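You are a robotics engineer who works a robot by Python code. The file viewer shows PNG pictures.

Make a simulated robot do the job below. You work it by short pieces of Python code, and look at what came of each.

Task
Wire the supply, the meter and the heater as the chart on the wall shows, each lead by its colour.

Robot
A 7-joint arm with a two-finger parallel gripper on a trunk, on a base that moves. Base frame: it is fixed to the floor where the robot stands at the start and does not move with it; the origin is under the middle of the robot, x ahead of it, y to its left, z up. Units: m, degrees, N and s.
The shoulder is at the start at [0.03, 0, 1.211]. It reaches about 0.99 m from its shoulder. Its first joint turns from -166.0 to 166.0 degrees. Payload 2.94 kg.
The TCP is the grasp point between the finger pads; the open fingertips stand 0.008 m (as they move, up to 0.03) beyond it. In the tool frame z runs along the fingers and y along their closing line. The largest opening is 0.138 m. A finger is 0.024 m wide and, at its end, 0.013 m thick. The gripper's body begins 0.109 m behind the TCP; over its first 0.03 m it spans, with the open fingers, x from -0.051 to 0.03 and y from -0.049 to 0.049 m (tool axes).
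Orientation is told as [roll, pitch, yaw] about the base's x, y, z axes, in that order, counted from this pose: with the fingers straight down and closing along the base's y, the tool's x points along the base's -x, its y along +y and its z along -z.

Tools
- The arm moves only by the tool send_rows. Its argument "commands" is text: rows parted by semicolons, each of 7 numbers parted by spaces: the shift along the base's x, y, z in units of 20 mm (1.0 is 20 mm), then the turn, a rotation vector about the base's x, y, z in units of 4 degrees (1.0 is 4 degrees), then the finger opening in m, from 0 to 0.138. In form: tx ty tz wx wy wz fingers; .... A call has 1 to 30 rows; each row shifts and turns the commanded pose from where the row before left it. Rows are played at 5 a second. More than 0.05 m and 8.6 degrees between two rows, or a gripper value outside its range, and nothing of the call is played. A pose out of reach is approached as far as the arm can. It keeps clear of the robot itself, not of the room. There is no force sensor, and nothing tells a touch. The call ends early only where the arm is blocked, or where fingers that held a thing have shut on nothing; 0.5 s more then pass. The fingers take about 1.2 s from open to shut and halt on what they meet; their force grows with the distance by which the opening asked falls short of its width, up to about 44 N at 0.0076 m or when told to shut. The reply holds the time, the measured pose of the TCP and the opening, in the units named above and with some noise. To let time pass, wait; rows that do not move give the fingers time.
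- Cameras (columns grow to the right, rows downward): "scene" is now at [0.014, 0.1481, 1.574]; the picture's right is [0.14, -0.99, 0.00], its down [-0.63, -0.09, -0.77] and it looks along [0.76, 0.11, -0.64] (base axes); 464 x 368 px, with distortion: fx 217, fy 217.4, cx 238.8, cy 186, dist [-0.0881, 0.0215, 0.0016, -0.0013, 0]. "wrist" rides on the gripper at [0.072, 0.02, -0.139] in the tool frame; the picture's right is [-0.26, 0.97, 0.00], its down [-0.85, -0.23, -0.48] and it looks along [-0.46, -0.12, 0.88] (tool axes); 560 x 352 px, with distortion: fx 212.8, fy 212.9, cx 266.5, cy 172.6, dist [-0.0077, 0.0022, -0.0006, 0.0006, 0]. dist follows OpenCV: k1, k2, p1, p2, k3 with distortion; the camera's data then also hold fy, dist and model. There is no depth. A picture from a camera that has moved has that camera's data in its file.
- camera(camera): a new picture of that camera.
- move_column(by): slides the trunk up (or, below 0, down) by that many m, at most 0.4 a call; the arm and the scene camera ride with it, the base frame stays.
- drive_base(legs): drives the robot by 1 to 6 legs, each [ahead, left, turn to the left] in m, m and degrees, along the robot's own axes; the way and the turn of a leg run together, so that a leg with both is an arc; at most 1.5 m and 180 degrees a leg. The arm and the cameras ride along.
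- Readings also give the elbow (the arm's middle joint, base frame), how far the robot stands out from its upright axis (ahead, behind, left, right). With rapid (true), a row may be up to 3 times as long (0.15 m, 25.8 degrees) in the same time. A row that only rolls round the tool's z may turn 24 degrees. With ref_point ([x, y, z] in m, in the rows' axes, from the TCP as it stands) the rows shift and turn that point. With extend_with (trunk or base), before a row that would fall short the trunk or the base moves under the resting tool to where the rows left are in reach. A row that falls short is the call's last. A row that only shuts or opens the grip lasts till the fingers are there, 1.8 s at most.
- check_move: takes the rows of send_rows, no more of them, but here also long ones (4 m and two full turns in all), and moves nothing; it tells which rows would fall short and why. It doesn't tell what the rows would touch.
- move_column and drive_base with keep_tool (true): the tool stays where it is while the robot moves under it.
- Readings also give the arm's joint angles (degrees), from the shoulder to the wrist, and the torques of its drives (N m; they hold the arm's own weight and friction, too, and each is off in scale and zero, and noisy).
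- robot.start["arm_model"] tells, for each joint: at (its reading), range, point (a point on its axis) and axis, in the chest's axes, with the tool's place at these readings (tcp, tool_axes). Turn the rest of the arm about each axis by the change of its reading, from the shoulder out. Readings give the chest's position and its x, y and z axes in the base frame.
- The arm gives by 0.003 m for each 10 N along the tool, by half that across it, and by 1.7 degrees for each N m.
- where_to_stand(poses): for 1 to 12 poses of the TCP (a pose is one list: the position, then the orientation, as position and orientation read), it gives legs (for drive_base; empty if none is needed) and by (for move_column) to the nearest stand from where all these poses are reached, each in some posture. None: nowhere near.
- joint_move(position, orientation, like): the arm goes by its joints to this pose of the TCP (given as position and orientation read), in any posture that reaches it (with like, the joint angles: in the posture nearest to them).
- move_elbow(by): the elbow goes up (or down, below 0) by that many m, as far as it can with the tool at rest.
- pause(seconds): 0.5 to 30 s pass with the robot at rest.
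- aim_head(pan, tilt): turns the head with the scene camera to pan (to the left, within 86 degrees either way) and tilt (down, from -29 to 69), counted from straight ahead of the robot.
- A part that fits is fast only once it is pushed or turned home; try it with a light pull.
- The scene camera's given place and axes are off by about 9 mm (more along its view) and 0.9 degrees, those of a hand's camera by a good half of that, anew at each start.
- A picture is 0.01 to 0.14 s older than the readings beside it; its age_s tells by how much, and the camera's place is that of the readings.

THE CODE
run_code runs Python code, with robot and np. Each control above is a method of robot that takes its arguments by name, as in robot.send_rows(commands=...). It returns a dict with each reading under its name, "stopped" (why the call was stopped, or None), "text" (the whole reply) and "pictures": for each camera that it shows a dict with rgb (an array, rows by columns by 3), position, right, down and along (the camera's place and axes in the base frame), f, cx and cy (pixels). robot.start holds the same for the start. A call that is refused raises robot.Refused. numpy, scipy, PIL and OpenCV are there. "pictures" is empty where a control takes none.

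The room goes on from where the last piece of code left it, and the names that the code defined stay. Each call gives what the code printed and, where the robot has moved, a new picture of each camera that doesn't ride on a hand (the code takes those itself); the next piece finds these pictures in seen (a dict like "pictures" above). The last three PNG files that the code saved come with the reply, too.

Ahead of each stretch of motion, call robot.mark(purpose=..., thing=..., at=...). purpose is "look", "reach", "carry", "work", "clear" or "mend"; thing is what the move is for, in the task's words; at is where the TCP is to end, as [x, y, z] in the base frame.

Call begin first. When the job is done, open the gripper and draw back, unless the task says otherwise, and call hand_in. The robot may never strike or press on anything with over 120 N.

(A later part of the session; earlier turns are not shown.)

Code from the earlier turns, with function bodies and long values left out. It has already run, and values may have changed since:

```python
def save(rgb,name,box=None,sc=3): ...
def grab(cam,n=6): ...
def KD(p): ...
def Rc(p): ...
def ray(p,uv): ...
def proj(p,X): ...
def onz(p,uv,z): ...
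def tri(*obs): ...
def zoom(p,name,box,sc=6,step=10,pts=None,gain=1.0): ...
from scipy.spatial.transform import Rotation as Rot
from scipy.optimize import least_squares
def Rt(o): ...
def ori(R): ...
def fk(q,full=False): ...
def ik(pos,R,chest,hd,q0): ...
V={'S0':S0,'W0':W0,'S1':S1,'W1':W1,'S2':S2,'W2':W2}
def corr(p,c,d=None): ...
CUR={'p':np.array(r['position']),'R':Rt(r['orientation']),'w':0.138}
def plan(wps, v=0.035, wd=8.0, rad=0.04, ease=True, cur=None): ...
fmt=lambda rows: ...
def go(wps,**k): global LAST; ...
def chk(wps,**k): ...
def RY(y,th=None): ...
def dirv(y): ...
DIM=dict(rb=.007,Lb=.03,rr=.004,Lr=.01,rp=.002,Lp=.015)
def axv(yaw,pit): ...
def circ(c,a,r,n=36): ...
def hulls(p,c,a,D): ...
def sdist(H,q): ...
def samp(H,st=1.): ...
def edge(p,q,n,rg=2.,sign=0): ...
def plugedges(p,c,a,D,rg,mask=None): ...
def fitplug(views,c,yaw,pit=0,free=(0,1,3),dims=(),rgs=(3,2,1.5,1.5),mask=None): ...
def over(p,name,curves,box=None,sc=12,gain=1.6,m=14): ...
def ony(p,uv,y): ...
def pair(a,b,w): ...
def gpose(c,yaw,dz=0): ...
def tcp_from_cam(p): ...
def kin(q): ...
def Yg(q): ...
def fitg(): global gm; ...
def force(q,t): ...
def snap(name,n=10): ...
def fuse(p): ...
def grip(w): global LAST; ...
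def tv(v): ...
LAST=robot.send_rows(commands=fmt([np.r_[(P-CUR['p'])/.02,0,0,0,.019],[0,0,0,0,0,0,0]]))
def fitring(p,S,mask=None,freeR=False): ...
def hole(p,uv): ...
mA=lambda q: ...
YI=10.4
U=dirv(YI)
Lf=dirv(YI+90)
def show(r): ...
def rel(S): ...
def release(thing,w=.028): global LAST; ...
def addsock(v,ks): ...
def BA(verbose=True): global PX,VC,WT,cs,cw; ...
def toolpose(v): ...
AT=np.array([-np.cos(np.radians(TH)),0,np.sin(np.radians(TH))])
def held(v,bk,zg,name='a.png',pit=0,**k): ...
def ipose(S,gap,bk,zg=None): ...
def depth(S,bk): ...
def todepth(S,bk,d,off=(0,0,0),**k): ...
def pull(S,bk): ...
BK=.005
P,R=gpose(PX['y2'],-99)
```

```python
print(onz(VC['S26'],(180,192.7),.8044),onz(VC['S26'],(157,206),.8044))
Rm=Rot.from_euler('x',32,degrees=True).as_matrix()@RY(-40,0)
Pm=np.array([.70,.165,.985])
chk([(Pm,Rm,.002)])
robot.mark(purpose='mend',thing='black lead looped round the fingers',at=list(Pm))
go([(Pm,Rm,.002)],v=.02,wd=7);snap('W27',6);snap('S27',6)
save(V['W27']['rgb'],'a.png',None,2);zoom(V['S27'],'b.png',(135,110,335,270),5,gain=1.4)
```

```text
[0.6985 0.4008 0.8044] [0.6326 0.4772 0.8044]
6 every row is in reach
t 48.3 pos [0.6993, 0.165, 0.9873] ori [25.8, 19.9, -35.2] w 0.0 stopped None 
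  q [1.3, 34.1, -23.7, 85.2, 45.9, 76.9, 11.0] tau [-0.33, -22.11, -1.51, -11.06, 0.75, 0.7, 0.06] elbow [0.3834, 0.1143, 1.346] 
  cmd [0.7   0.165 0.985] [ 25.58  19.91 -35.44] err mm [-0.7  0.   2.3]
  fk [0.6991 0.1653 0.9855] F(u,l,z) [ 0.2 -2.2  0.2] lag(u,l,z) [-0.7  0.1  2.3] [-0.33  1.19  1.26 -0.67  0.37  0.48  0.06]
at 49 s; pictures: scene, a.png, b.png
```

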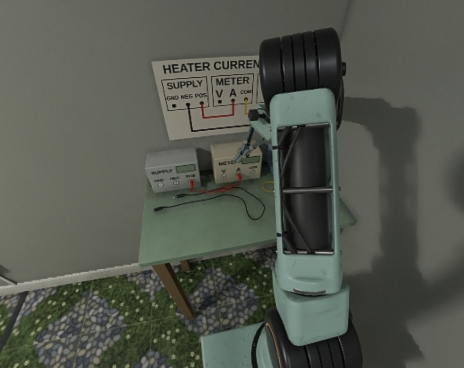

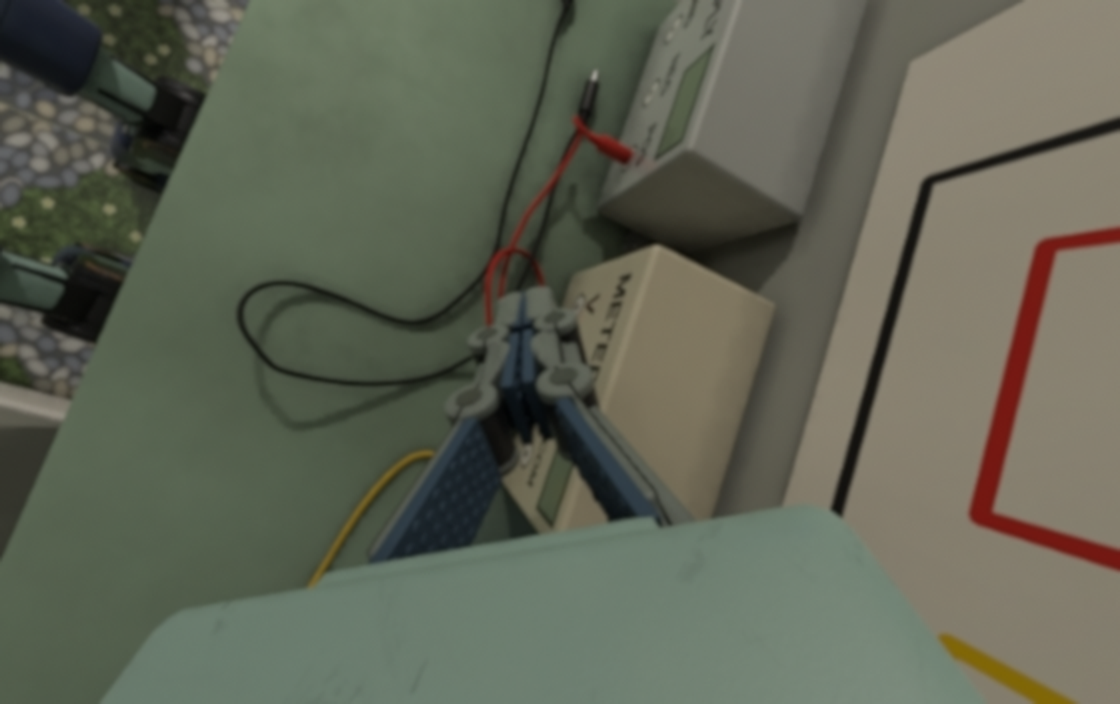

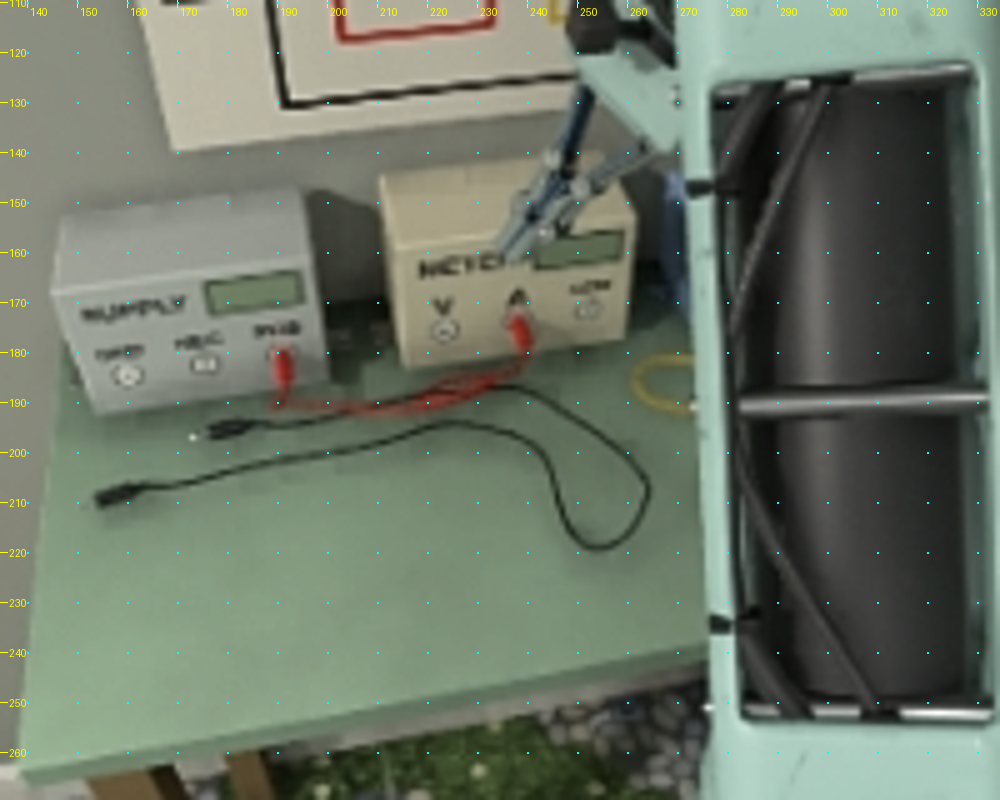

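```python
P,R=gpose(PX['y2'],-99)
robot.mark(purpose='reach',thing='yellow lead, first plug',at=list(P))
wps=[([.71,-.06,.93],RY(-88),.025),(P+[0,0,.04],R,.025)]
chk(wps)
go(wps,v=.035);snap('W28')
save(V['W28']['rgb'],'a.png',None,2)
f=fitplug([VC['W28']],PX['y2'],-99,rgs=(4,3,2,1.5));print(f,PX['y2'])
over(VC['W28'],'c.png',hulls(VC['W28'],f[0],axv(f[1],0),DIM)[:3],m=25,gain=2)
```

```text
12 every row is in reach
t 51.5 pos [0.7131, -0.1192, 0.8718] ori [-0.1, -6.8, -98.6] w 0.025 stopped None 
  q [1.0, 52.6, -45.7, 77.3, 31.9, 62.6, 60.4] tau [-0.04, -24.58, -6.51, -8.76, 0.05, -0.24, -0.03] elbow [0.4571, 0.1126, 1.2594] 
  cmd [ 0.7136 -0.1204  0.8692] [  0.  -7. -99.] err mm [-0.5  1.2  2.6]
  fk [ 0.7145 -0.1191  0.8717] F(u,l,z) [-1.   0.2  1.9] lag(u,l,z) [-0.2  1.2  2.6] [-0.04  0.67  0.95 -0.07  0.13 -0.19 -0.03]
(array([ 0.7116, -0.1302,  0.8041]), np.float64(-97.47211860434018), np.float64(0.0), array([], dtype=float64), np.float64(0.3), 63) [ 0.7123 -0.1284  0.8041]
at 52 s; pictures: scene, a.png, c.png
```

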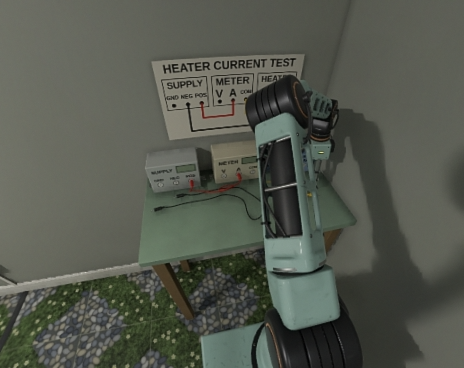

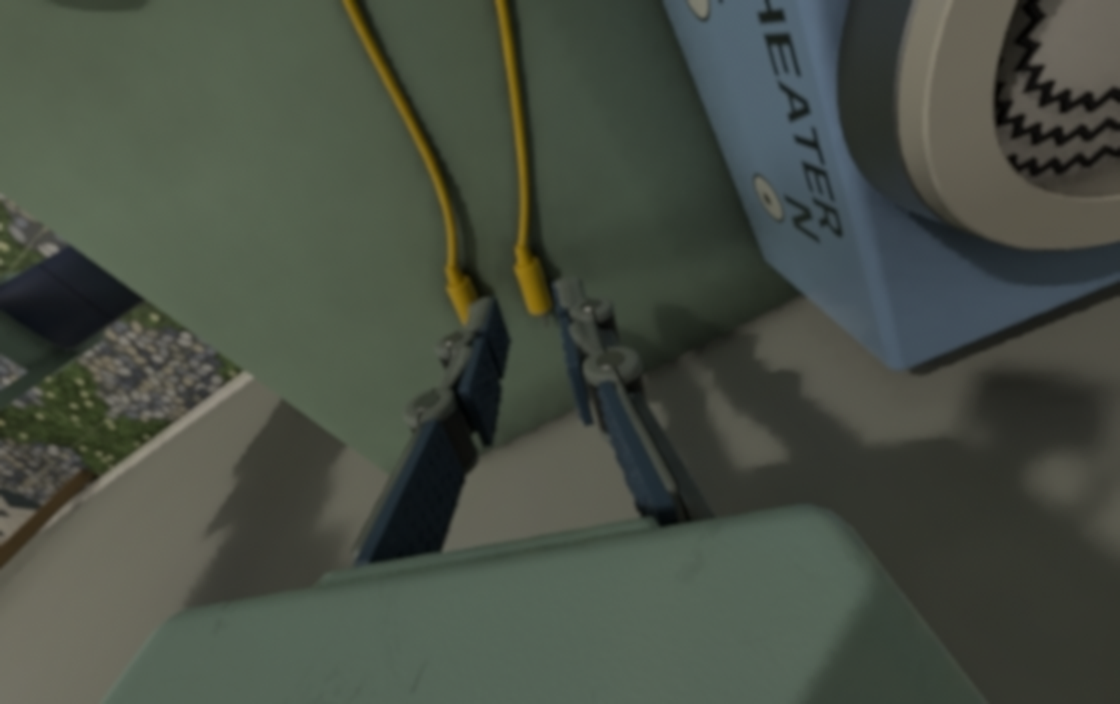

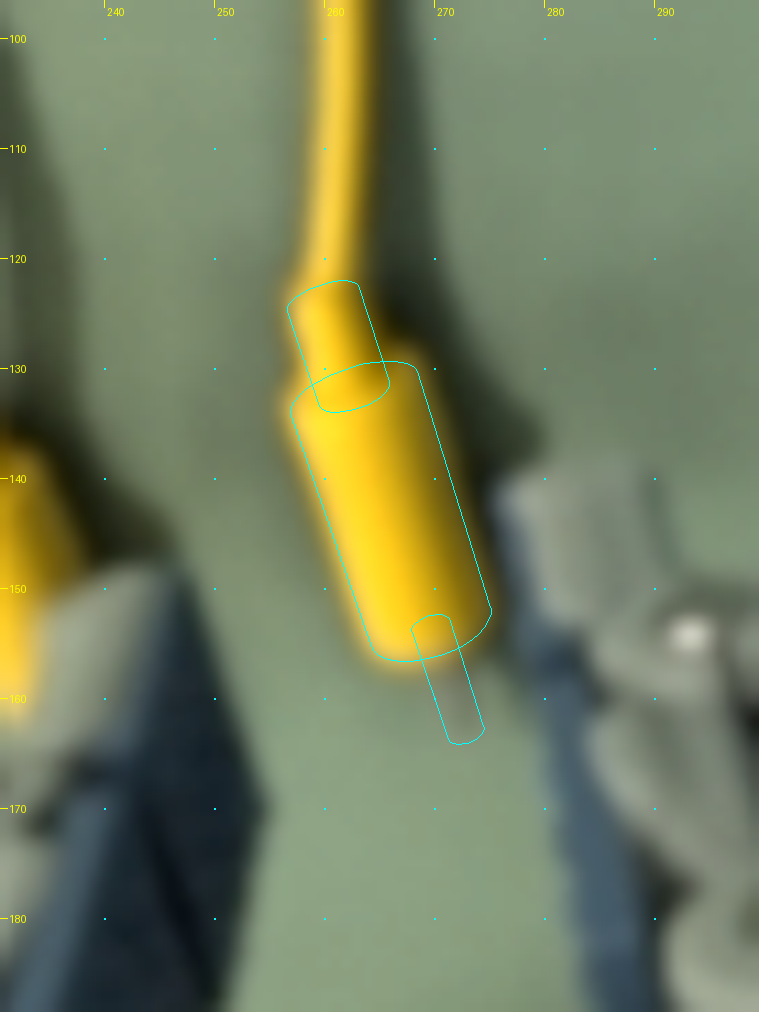

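```python
def pick(c,yaw,n1,n2):
    P,R=gpose(c,yaw)
    go([(P+[0,0,.008],R,.023),(P,R,.021)],v=.016);snap(n1,6)
    f=fitplug([VC[n1]],[c[0],c[1],.8044],yaw);T,Rtool=toolpose(n1);ct=Rtool.T@(f[0]-T);bk=ct[0]/AT[0];zg=ct[2]-bk*AT[2];print('in tool',ct,'bk',bk,'zg',zg,f[1:])
    assert abs(ct[1])<.004 and abs(bk-BK)<.004
    grip(0);snap(n2,6)
    return bk,zg
bk,zg=pick([.712,-.1295],-98,'W29','W30')
held('W29',bk,zg,'a.png');held('W30',bk,zg,'b.png')
```

```text
t 52.7 pos [0.7126, -0.1204, 0.8307] ori [-0.3, -6.8, -97.9] w 0.0208 stopped None 
  q [1.4, 55.9, -44.9, 79.0, 34.6, 58.4, 58.0] tau [-0.19, -25.92, -7.36, -8.66, -0.03, -0.28, 0.05] elbow [0.4694, 0.1143, 1.2444] 
  cmd [ 0.7131 -0.1214  0.8292] [  0.  -7. -98.] err mm [-0.5  1.   1.5]
  fk [ 0.7127 -0.122   0.8312] F(u,l,z) [-0.9  0.2 -0.1] lag(u,l,z) [-0.3  1.1  1.5] [-0.19 -0.41  0.37 -0.5   0.05 -0.23  0.05]
in tool [-0.003   0.0019  0.0269] bk 0.003037227710571492 zg 0.026561853698427885 (np.float64(-98.46906215238296), np.float64(0.0), array([], dtype=float64), np.float64(0.2), 69)
t 53.5 pos [0.7124, -0.1219, 0.8328] ori [0.1, -6.9, -97.8] w 0.0126 stopped None 
  q [1.4, 55.6, -44.8, 79.4, 34.7, 58.0, 57.8] tau [0.02, -24.94, -7.32, -8.67, -0.02, -0.17, 0.0] elbow [0.4662, 0.1126, 1.2425] 
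  cmd [ 0.7131 -0.1214  0.8292] [  0.  -7. -98.] err mm [-0.7 -0.5  3.6]
  fk [ 0.7125 -0.122   0.8318] F(u,l,z) [-0.7  0.2  0.9] lag(u,l,z) [-0.8 -0.3  3.6] [ 0.02  0.49  0.38 -0.5   0.05 -0.12  0.  ]
at 54 s; pictures: scene, a.png, b.png
```

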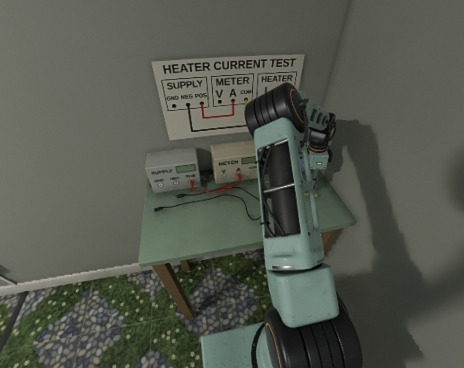

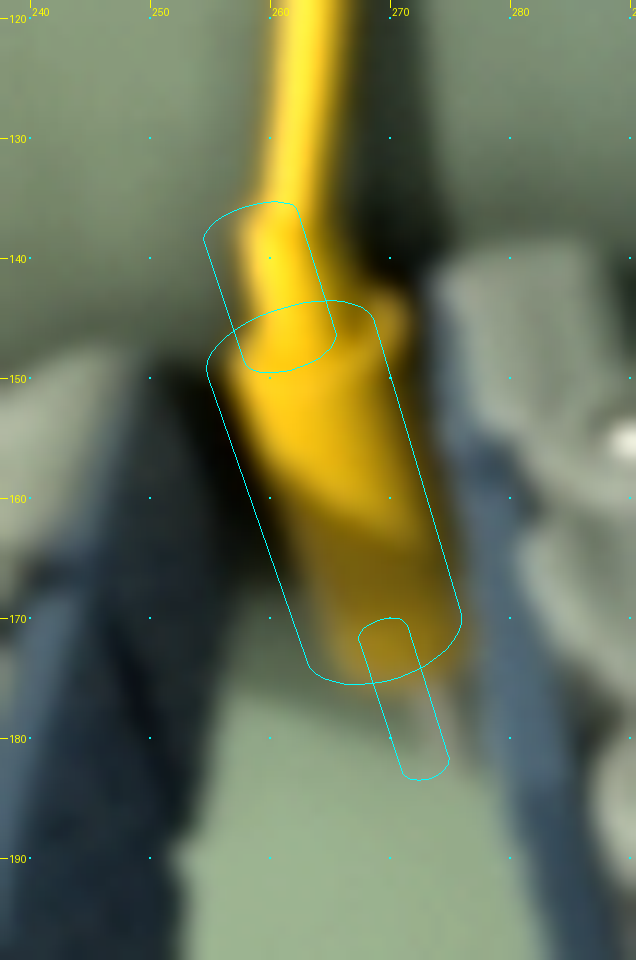

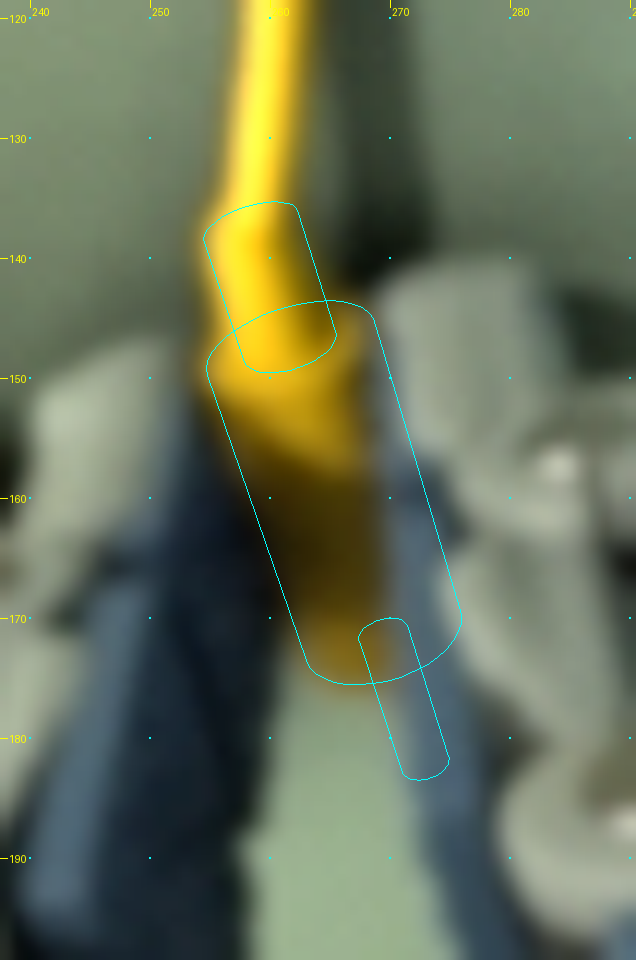

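```python
for v in('W29','W30'):print(fitring(VC[v],PX['N'],freeR=True),fitplug([VC[v]],PX['y1'],-98)[0],proj(VC[v],fitplug([VC[v]],PX['y1'],-98)[0]))
bk=.0035;ZG=.0266
robot.mark(purpose='carry',thing='yellow lead, first plug, to meter COM',at=list(ipose('COM',0,bk)[0]))
P,R=ipose('COM',.006,bk);P=P-[0,0,.001];p0=CUR['p'];print(P)
go([(p0+[0,.008,.04],RY(-90),0),([.712,0.0,.88],RY(-35),0),(P-.025*U+[0,0,.006],RY(8),0),(P,R,0)],v=.025,rad=.025);snap('W31')
save(V['W31']['rgb'],'a.png',None,2)
cc,a=held('W31',bk,ZG,'c.png',box=(215,100,335,230));tip=cc+a*.0266;e=PX['COM']-tip;print('along,left,up',e@U,e@Lf,e[2])
for k in('V','L','N'):print(k,fitring(VC['W31'],PX[k],freeR=True))
```

```text
(array([416.8752, 113.9383]), array([ 1.11,  0.69, 10.64]), np.float64(0.15), 111) [ 0.675  -0.1226  0.8042] [228.108  169.3445]
(array([414.8708, 112.7966]), array([ 0.22,  1.1 , 10.61]), np.float64(0.15), 109) [ 0.6752 -0.1235  0.8042] [228.0549 168.1169]
[0.7414 0.1037 0.8629]
t 57.2 pos [0.7408, 0.1042, 0.867] ori [0.3, -7.1, 10.5] w 0.0126 stopped None 
  q [-3.0, 39.9, -17.9, 88.4, 17.5, 47.4, -22.1] tau [-0.14, -24.61, -1.75, -10.27, 0.22, -0.36, -0.03] elbow [0.4063, 0.1394, 1.3146] 
  cmd [0.7414 0.1037 0.8629] [-0.  -7.  10.4] err mm [-0.6  0.5  4.1]
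  fk [0.7411 0.1047 0.8668] F(u,l,z) [-1.4 -0.7  0.4] lag(u,l,z) [-0.4  0.6  4.1] [-0.14 -0.1   0.91 -0.5   0.19 -0.27 -0.03]
along,left,up 0.006511537987963634 -0.0011192364043047256 -0.0032032677235324103
V (array([397.7015, 158.2571]), array([-0.59,  2.2 , 10.27]), np.float64(0.1), 89)
L (array([143.0393, 216.6411]), array([ 2.88,  1.9 , 10.78]), np.float64(0.19), 76)
N (array([ 82.1209, 230.4693]), array([ 3.76,  1.41, 10.88]), np.float64(0.25), 78)
at 57 s; pictures: scene, a.png, c.png
```

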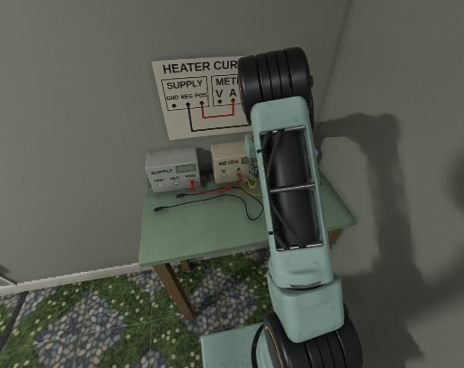

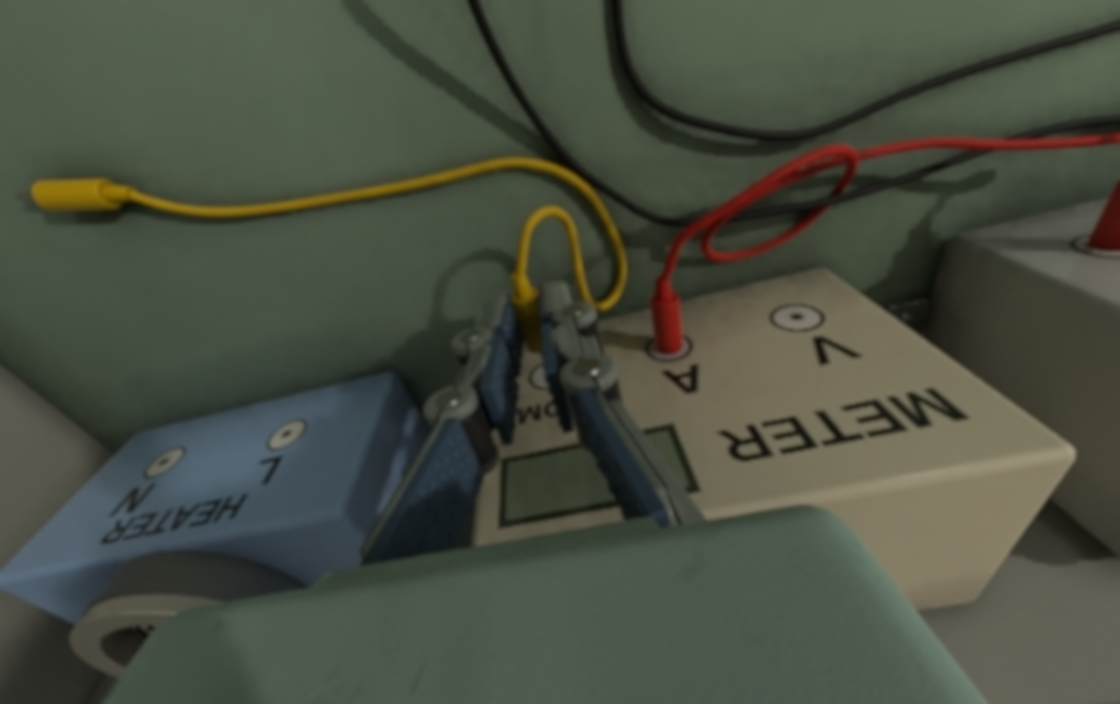

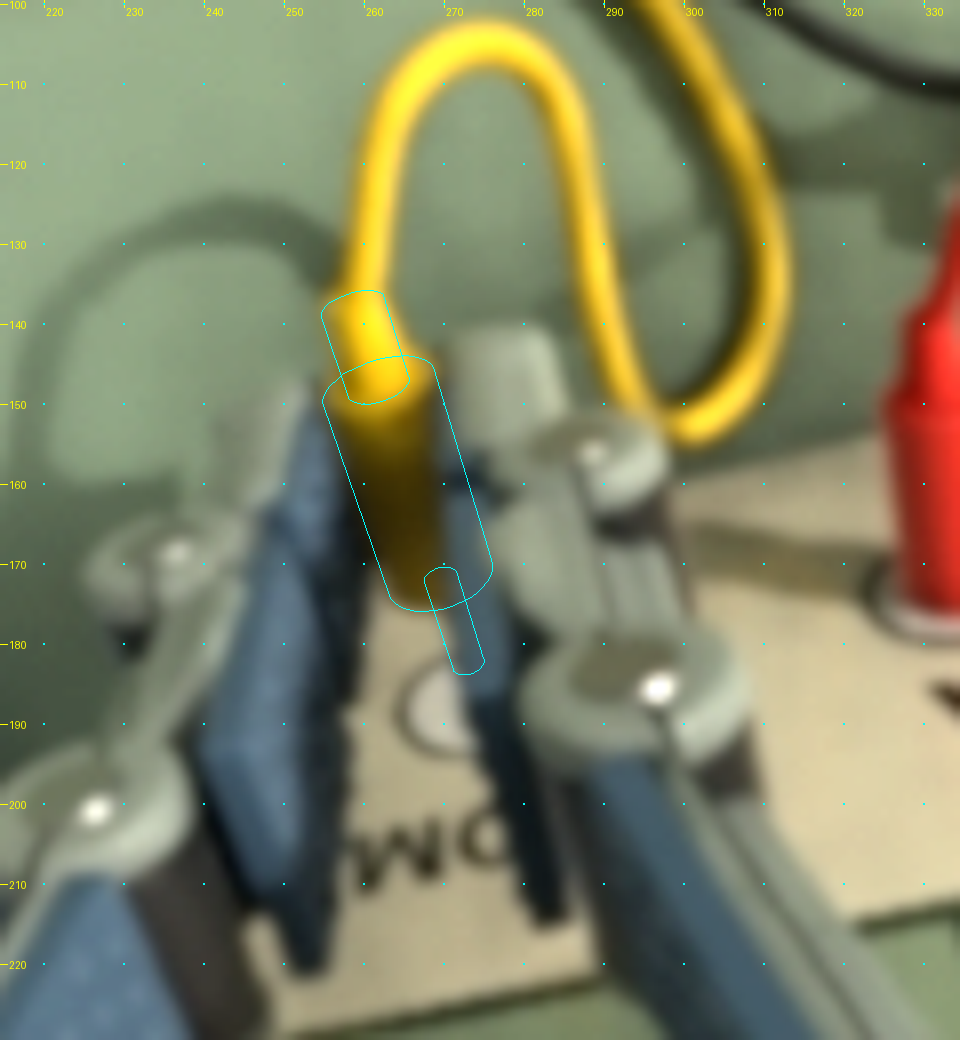

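```python
def pnp(v,ks,half=None):
    base=corr(V[v],cw);ob={}
    for it in range(2):
        for k in ks:
            f=fitring(VC[v],PX[k],freeR=True);h=hole(V[v],f[0]);ob[k]=h if np.abs(h-f[0]).max()<1 else f[0]+[0,-.3]
        if half: ob[half]=fitring(VC[v],PX[half],mA)[0]+[0,-.3]
        def f(d):
            q=corr(base,np.zeros(6),d);return np.r_[np.concatenate([(proj(q,PX[k])-ob[k])/(.3 if k==half else .15) for k in ob]),d[:3]/.003,d[3:]/.0017]
        r=least_squares(f,np.zeros(6),x_scale=.001);VC[v]=corr(base,np.zeros(6),r.x)
    print('pnp',r.x,(r.fun[:-6]*.15).round(2));T,R_=toolpose(v);d=T-CUR['p'];print('  T',T,ori(R_),'minus cmd (u,l,z)',np.round([d@U*1e3,d@Lf*1e3,d[2]*1e3],1),'raw',V[v]['raw'][0])
def aim(v,S,name=None):
    cc,a=held(v,bk,ZG,name,box=(215,100,335,230)) if name else held(v,bk,ZG,None);e=PX[S]-(cc+a*.0266);e=np.array([e@U,e@Lf,e[2]]);print('socket from tip (u,l,z) mm',(e*1e3).round(1));return e
pnp('W31',['V','L','N'],'COM');aim('W31','COM');print(LAST['text'])
```

```text
pnp [-0.0011 -0.0012  0.0001 -0.0001  0.0001  0.0014] [ 0.02 -0.   -0.07 -0.07  0.08  0.09 -0.05 -0.03]
  T [0.7396 0.103  0.8671] [ 0.2533 -7.0661 10.5236] minus cmd (u,l,z) [-1.8 -0.3  4.2] raw [0.7405 0.1039 0.8672]
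socket from tip (u,l,z) mm [ 7.8 -0.3 -3.3]
clock: 57.2
position: [0.7408, 0.1042, 0.867]
orientation: [0.3, -7.1, 10.5]
width: 0.0126
joint angles: [-3.0, 39.9, -17.9, 88.4, 17.5, 47.4, -22.1]
joint torques: [-0.14, -24.61, -1.75, -10.27, 0.22, -0.36, -0.03]
elbow: [0.4063, 0.1394, 1.3146]
joints allow a turn about the tool's z of: [220.0, -200.0]
trunk travel left (down, up): [-0.281, 0.173]
robot x, y, heading: [0.1258, 0.0883, 9.7]
stands out: [0.644, 0.283, 0.283, 0.283]
chest position: [0.1274, 0.0881, 1.0607]
chest axes: [[0.9853, 0.171, 0.0001], [-0.171, 0.9853, 0.0], [-0.0001, 0.0, 1.0]]
head pan, tilt: [-12.0, 45.1]
at 57 s; pictures: none, as the robot has not moved
```

```python
robot.mark(purpose='work',thing='yellow plug into meter COM',at=list(ipose('COM',-.0133,bk)[0]))
go([(CUR['p']+.005*U+[0,0,-.0033],RY(YI),0)],v=.004,ease=False);snap('W32',6)
pnp('W32',['V','L','N'],'COM');e=aim('W32','COM','a.png')
```

```text
t 58.1 pos [0.7465, 0.1051, 0.8644] ori [0.3, -7.1, 10.4] w 0.0126 stopped None 
  q [-2.8, 40.9, -17.7, 87.2, 17.7, 47.6, -21.9] tau [-0.86, -23.86, -2.47, -11.04, 0.05, -0.29, 0.06] elbow [0.4105, 0.1396, 1.3103] 
  cmd [0.7463 0.1046 0.8596] [-0.  -7.  10.4] err mm [0.2 0.5 4.8]
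  fk [0.7464 0.106  0.8632] F(u,l,z) [-1.4 -0.3  1. ] lag(u,l,z) [0.3 0.5 4.8] [-0.86  0.95  0.21 -1.25  0.02 -0.2   0.06]
pnp [-0.0011 -0.0008 -0.0008  0.0004  0.0002  0.0006] [ 0.02  0.   -0.07 -0.09  0.06  0.07 -0.02  0.02]
  T [0.7449 0.1039 0.8634] [ 0.2221 -7.0436 10.4102] minus cmd (u,l,z) [-1.5 -0.4  3.8] raw [0.7447 0.1035 0.8637]
socket from tip (u,l,z) mm [ 2.5 -0.1  0.5]
at 58 s; pictures: scene, a.png
```

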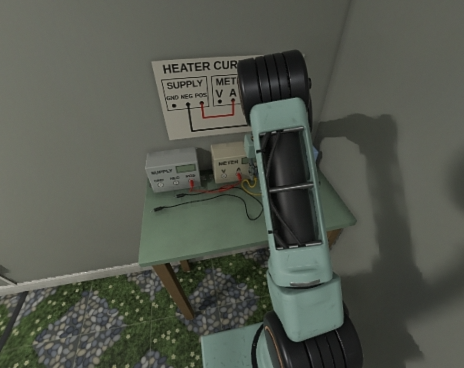

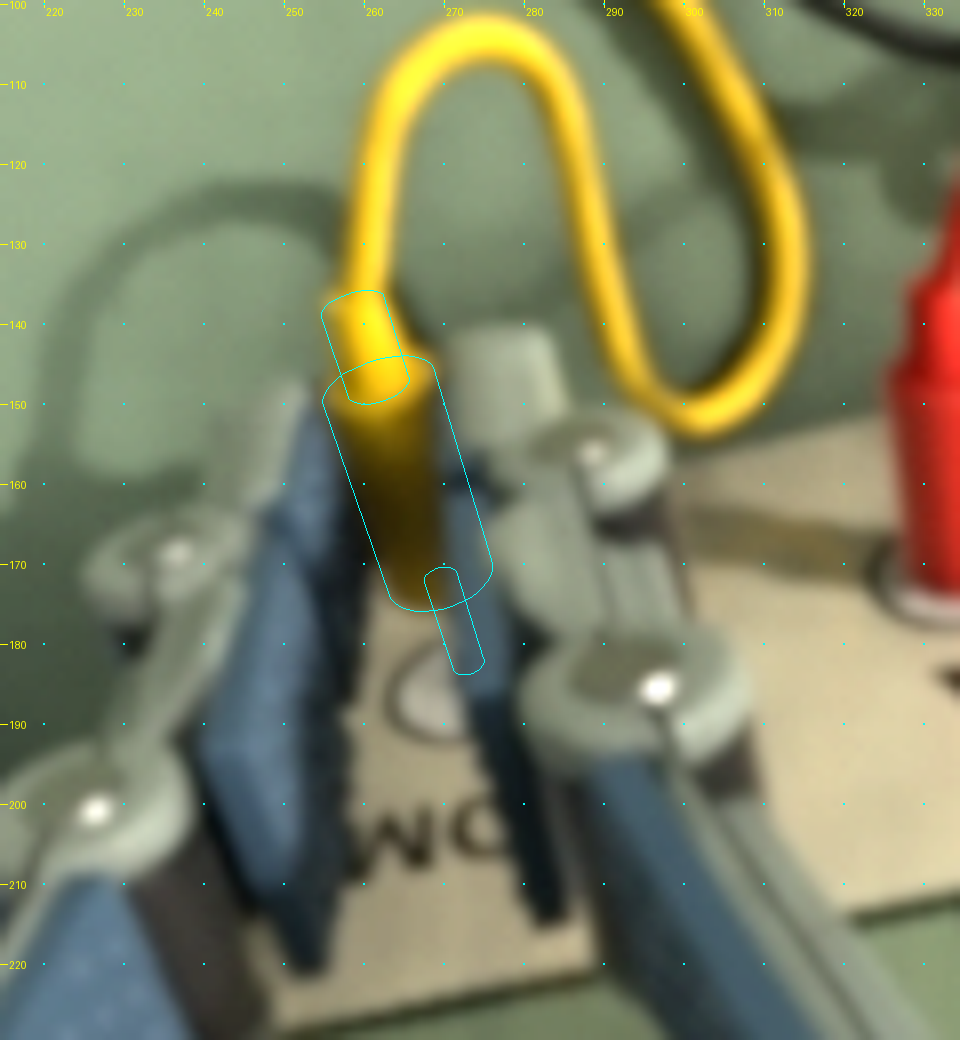

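```python
def push(S,v,n,ks):
    CUR['p']=toolpose(v)[0];e=aim(v,S)
    todepth(S,bk,.0065,off=e[1]*Lf+[0,0,e[2]],v=.005,ease=False)
    if depth(S,bk)>.003: todepth(S,bk,.0195,v=.007,ease=False)
    snap(n,6);pnp(n,ks);return aim(n,S,'c.png')
e=push('COM','W32','W33',['V','L','N']);save(V['W33']['rgb'],'a.png',None,2)
```

```text
socket from tip (u,l,z) mm [ 2.5 -0.1  0.5]
t 58.8 pos [0.7492, 0.1047, 0.8649] ori [0.3, -6.3, 10.4] w 0.0126 stopped None 
  q [-2.6, 41.9, -17.7, 85.2, 17.5, 49.3, -21.6] tau [-1.22, -25.89, -1.88, -16.07, 0.61, -4.52, 0.06] elbow [0.4162, 0.1372, 1.3083] 
  cmd [0.7537 0.1054 0.8639] [-0.  -7.  10.4] err mm [-4.5 -0.7  1. ]
  fk [0.7493 0.1053 0.8639] F(u,l,z) [-17.2   2.    4.7] lag(u,l,z) [-4.6  0.1  1. ] [-1.22 -0.72  0.83 -6.2   0.58 -4.44  0.06]
   depth mm 1.9
   rel to COM [-31.4   0.   27.4]
pnp [-0.0009 -0.0006 -0.0005  0.001   0.0003 -0.001 ] [ 0.01  0.05 -0.04 -0.1   0.03  0.04]
  T [0.7478 0.1041 0.8643] [ 0.3621 -6.3373 10.4008] minus cmd (u,l,z) [-6.1 -0.2  0.5] raw [0.7478 0.1045 0.8648]
socket from tip (u,l,z) mm [-0.1  0.2 -0.1]
at 59 s; pictures: scene, c.png, a.png
```

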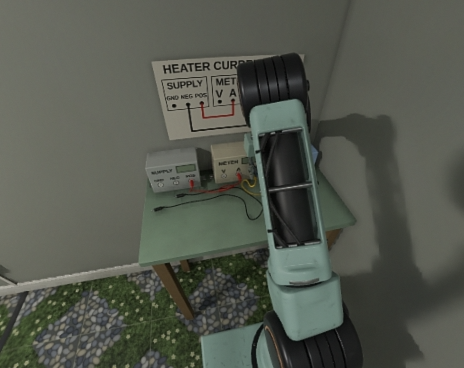

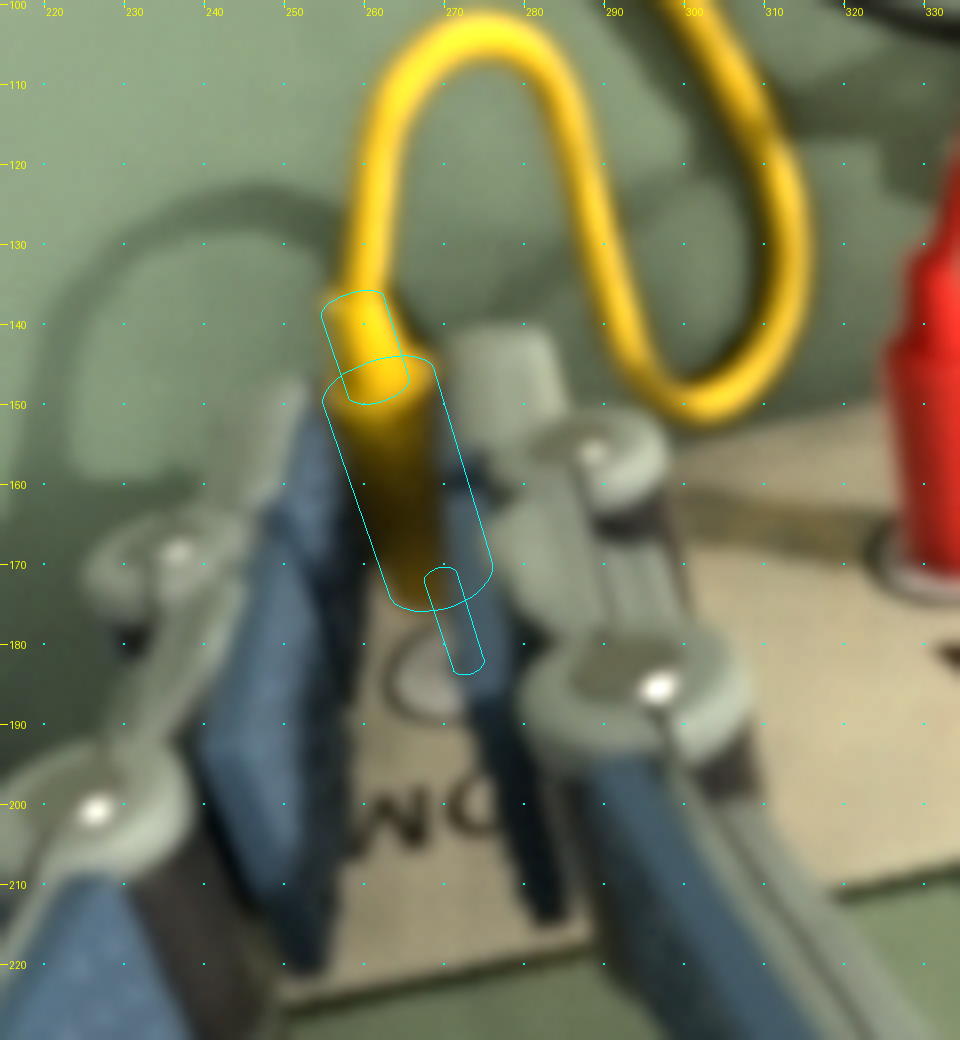

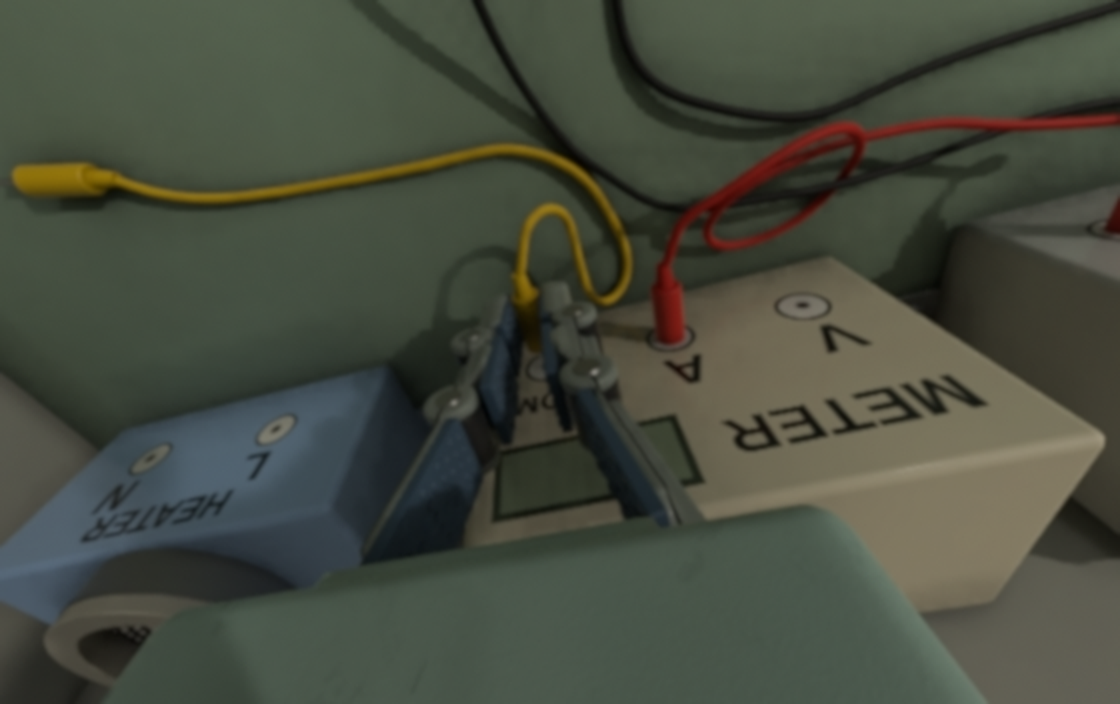

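```python
for v,S,ks in[('W9','A',['V','POS','L']),('W10','A',['V','POS','L']),('W13','A',['V','POS','L','COM']),('W22','POS',['NEG','GND','V']),('W24','POS',['NEG','GND','V']),('W32','COM',['V','L','N']),('W33','COM',['V','L','N'])]:
    import io,contextlib
    with contextlib.redirect_stdout(io.StringIO()):pnp(v,ks)
    T,R_=toolpose(v);ct=R_.T@(PX[S]-T);b=ct[0]/AT[0];print(v,S,'along %.1f y %.2f zg %.2f'%(b*1e3,ct[1]*1e3,(ct[2]-b*AT[2])*1e3),proj(VC[v],PX[S]),ori(R_))
```

```text
W9 A along 29.4 y -0.22 zg 25.39 [272.6546 182.5685] [-0.0211 -6.407  10.3666]
W10 A along 26.1 y -0.46 zg 26.93 [271.556  179.2361] [-0.038  -6.5297 10.3642]
W13 A along 16.5 y -0.20 zg 26.99 [269.2675 171.321 ] [-0.006  -6.7686 10.4544]
W22 POS along 39.0 y -0.61 zg 26.82 [274.6058 189.1356] [ 0.0709 -6.9317 10.4955]
W24 POS along 23.1 y -0.31 zg 26.66 [270.9268 176.939 ] [ 0.241  -7.0978 10.6506]
W32 COM along 32.6 y -0.16 zg 26.12 [273.5118 184.6488] [ 0.2216 -7.0435 10.408 ]
W33 COM along 30.0 y 0.14 zg 26.67 [273.1296 182.2346] [ 0.3552 -6.3373 10.4002]
at 59 s; pictures: none, as the robot has not moved
```

```python
go([(CUR['p']+.0006*Lf+[0,0,.002],RY(YI),0)]);snap('W34',6);pnp('W34',['V','L','N']);e=aim('W34','COM','c.png')
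if e[0]<-.002:
    todepth('COM',bk,.0195,v=.007,ease=False);snap('W35',6);pnp('W35',['V','L','N']);e=aim('W35','COM','c.png')
```

```text
t 59.3 pos [0.7522, 0.1065, 0.8638] ori [0.2, -6.9, 10.3] w 0.0126 stopped None 
  q [-2.7, 41.9, -17.7, 85.1, 17.6, 48.9, -21.5] tau [-1.31, -25.91, -1.79, -11.67, 0.29, -1.27, 0.04] elbow [0.4153, 0.1395, 1.309] 
  cmd [0.7536 0.106  0.8659] [-0.  -7.  10.4] err mm [-1.4  0.5 -2.1]
  fk [0.7515 0.1062 0.8642] F(u,l,z) [-4.8 -0.6  0.7] lag(u,l,z) [-1.3  0.8 -2.1] [-1.31 -0.72  0.92 -1.78  0.26 -1.18  0.04]
pnp [-0.0005 -0.0009  0.0003 -0.0001  0.      0.0007] [ 0.01  0.   -0.06 -0.08  0.06  0.08]
  T [0.7519 0.1052 0.8647] [ 0.2174 -6.8774 10.3674] minus cmd (u,l,z) [-1.8 -0.5 -1.2] raw [0.7527 0.1049 0.8659]
socket from tip (u,l,z) mm [-4.6 -0.1 -0.7]
t 60.0 pos [0.7614, 0.1069, 0.8648] ori [0.2, -6.1, 10.3] w 0.0126 stopped None 
  q [-2.5, 43.8, -17.7, 81.6, 17.3, 51.2, -20.7] tau [-1.96, -26.52, -0.42, -16.85, 0.93, -5.11, -0.03] elbow [0.4248, 0.1415, 1.2978] 
  cmd [0.7664 0.1083 0.8659] [-0.  -7.  10.4] err mm [-5.  -1.4 -1.1]
  fk [0.7606 0.1069 0.8647] F(u,l,z) [-20.    0.7   5.8] lag(u,l,z) [-5.2 -0.5 -1.1] [-1.96 -0.68  2.36 -6.83  0.9  -5.03 -0.03]
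   depth mm 14.3
   rel to COM [-19.   -0.   27.3]
pnp [-0.001  -0.0002 -0.0001  0.0007  0.0002 -0.    ] [ 0.01  0.01 -0.06 -0.01  0.05 -0.  ]
  T [0.7602 0.1067 0.8651] [ 0.2403 -6.1131 10.3326] minus cmd (u,l,z) [-6.4 -0.5 -0.8] raw [0.7609 0.1066 0.8661]
socket from tip (u,l,z) mm [-12.7  -0.1  -0.7]
at 60 s; pictures: scene, c.png
```

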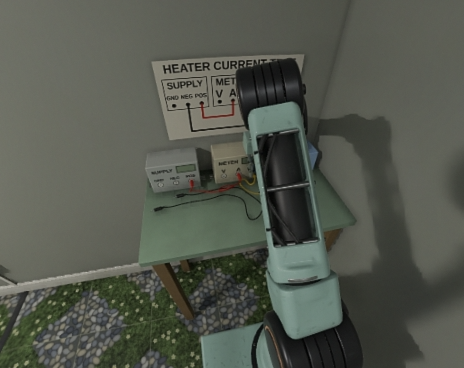

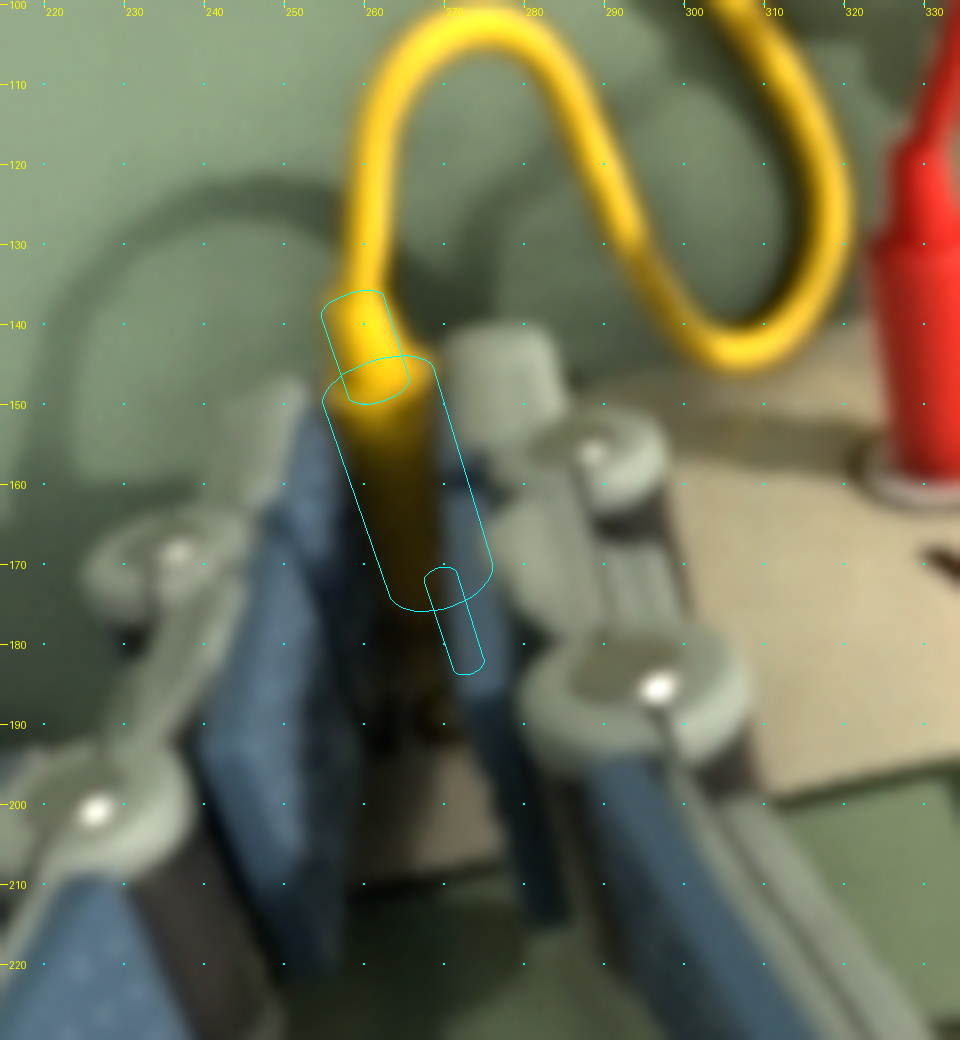

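```python
def pull(S,n,ks,back=.0082):
    go([(CUR['p']-back*U,RY(YI),0)],ease=False);snap(n,6);pnp(n,ks);return aim(n,S)
e2=pull('COM','W36',['V','L','N']);print(fitring(VC['W35'],PX['V'])[0],fitring(VC['W36'],PX['V'])[0])
f=fitplug([VC['W31']],PX['y1'],-98,rgs=(5,3,2,1.5));print(f,PX['y1'])
assert abs(e2[0]-e[0])<.0006
release('yellow plug in meter COM',.025)
CUR['p']=np.array(LAST['position'])-[0,0,.001]
P,R=gpose(f[0],f[1])
robot.mark(purpose='reach',thing='yellow lead, second plug',at=list(P))
go([(CUR['p']-.005*U+[0,0,.04],RY(YI),.025),([.71,0.0,.905],RY(-50),.025),(P+[0,0,.04],R,.025)],v=.03,rad=.02);snap('W37')
save(V['W37']['rgb'],'a.png',None,2)
f=fitplug([VC['W37']],f[0],f[1],rgs=(4,3,2,1.5));print(f)
over(VC['W37'],'c.png',hulls(VC['W37'],f[0],axv(f[1],0),DIM)[:3],m=25,gain=2)
```

```text
t 60.5 pos [0.7609, 0.1068, 0.8643] ori [0.1, -7.3, 10.2] w 0.0126 stopped None 
  q [-2.5, 42.6, -17.5, 83.6, 17.5, 49.1, -21.1] tau [-0.77, -23.99, -1.5, -8.19, 0.14, 0.88, -0.04] elbow [0.4178, 0.1391, 1.3016] 
  cmd [0.7584 0.1068 0.8659] [-0.  -7.  10.4] err mm [ 2.5 -0.  -1.6]
  fk [0.7606 0.1074 0.8658] F(u,l,z) [ 2.9 -1.9  1.6] lag(u,l,z) [ 2.5 -0.5 -1.6] [-0.77  1.49  1.21  1.78  0.11  0.98 -0.04]
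pnp [-0.001  -0.0005  0.0001  0.0003  0.0001  0.0005] [ 0.01  0.   -0.06 -0.03  0.05  0.02]
  T [0.7596 0.1067 0.8645] [ 0.0968 -7.2675 10.3108] minus cmd (u,l,z) [ 1.2 -0.3 -1.4] raw [0.76   0.1078 0.8645]
socket from tip (u,l,z) mm [-12.7  -0.1  -0.8]
[401.3102 140.1031] [401.493  140.3358]
(array([ 0.6748, -0.118 ,  0.8042]), np.float64(-116.20393530680697), np.float64(0.0), array([], dtype=float64), np.float64(0.25), 31) [ 0.6744 -0.1237  0.8042]
w 0.0256
t 65.3 pos [0.6802, -0.1105, 0.8713] ori [-0.2, -6.8, -116.4] w 0.0256 stopped None 
  q [-2.9, 50.8, -49.6, 84.4, 33.7, 62.1, 74.9] tau [-0.56, -23.53, -7.76, -8.52, -0.04, -0.16, 0.03] elbow [0.4481, 0.1328, 1.2699] 
  cmd [ 0.6785 -0.1106  0.8698] [   0.    -7.  -116.2] err mm [1.7 0.1 1.5]
  fk [ 0.6804 -0.1106  0.8711] F(u,l,z) [-0.6  0.1  0.3] lag(u,l,z) [ 1.7 -0.2  1.5] [-0.56  0.09  0.18 -0.23  0.05 -0.14  0.03]
(array([ 0.6762, -0.1138,  0.8042]), np.float64(-113.37530935506204), np.float64(0.0), array([], dtype=float64), np.float64(0.33), 25)
at 65 s; pictures: scene, a.png, c.png
```

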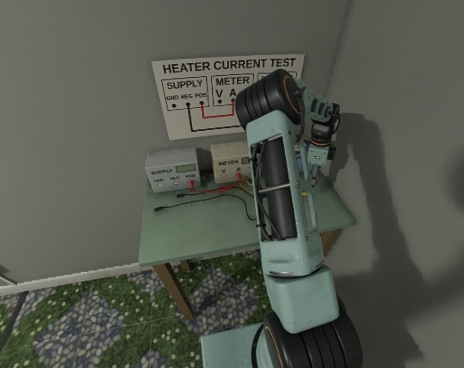

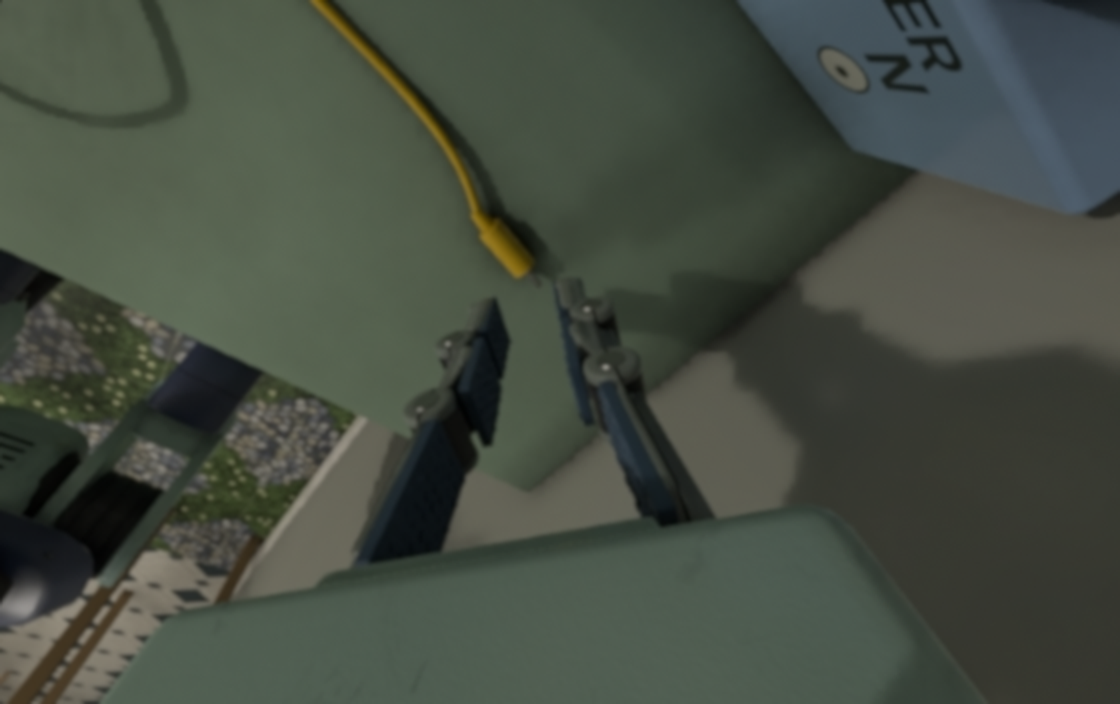

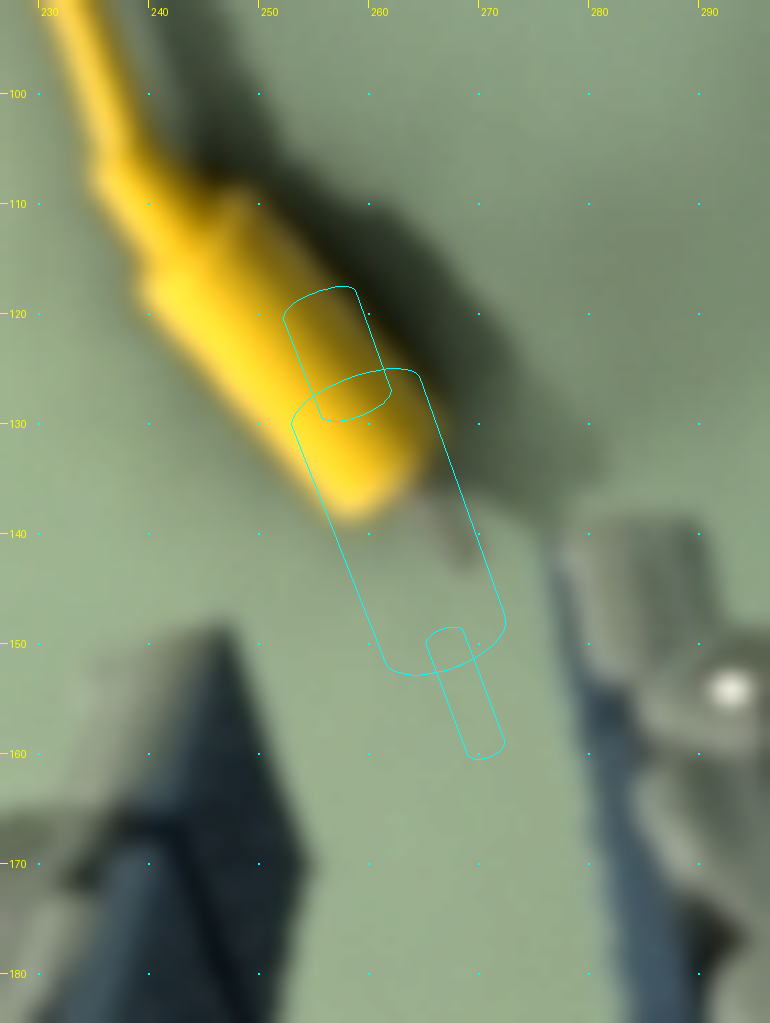

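```python
def find(v,front,rear,name='c.png'):
    A=onz(VC[v],front,.8044);B=onz(VC[v],rear,.8044);y=np.degrees(np.arctan2(*(A-B)[1::-1]));f=fitplug([VC[v]],(A+B)/2,y);print('init',(A+B)/2,round(y,1),'fit',f)
    if name:over(VC[v],name,hulls(VC[v],f[0],axv(f[1],0),DIM)[:3],m=20,gain=2)
    return f
f=find('W37',(261.3,134),(244.3,114));f2=find('W33',(13,89.5),(43,90),'b.png')
```

```text
init [ 0.68   -0.0946  0.8044] -94.3 fit (array([ 0.6801, -0.0951,  0.8044]), np.float64(-93.40253239704587), np.float64(0.0), array([], dtype=float64), np.float64(0.26), 69)
init [ 0.6812 -0.0971  0.8044] -96.2 fit (array([ 0.6813, -0.0954,  0.8044]), np.float64(-93.62168223370054), np.float64(0.0), array([], dtype=float64), np.float64(0.2), 85)
at 65 s; pictures: c.png, b.png
```

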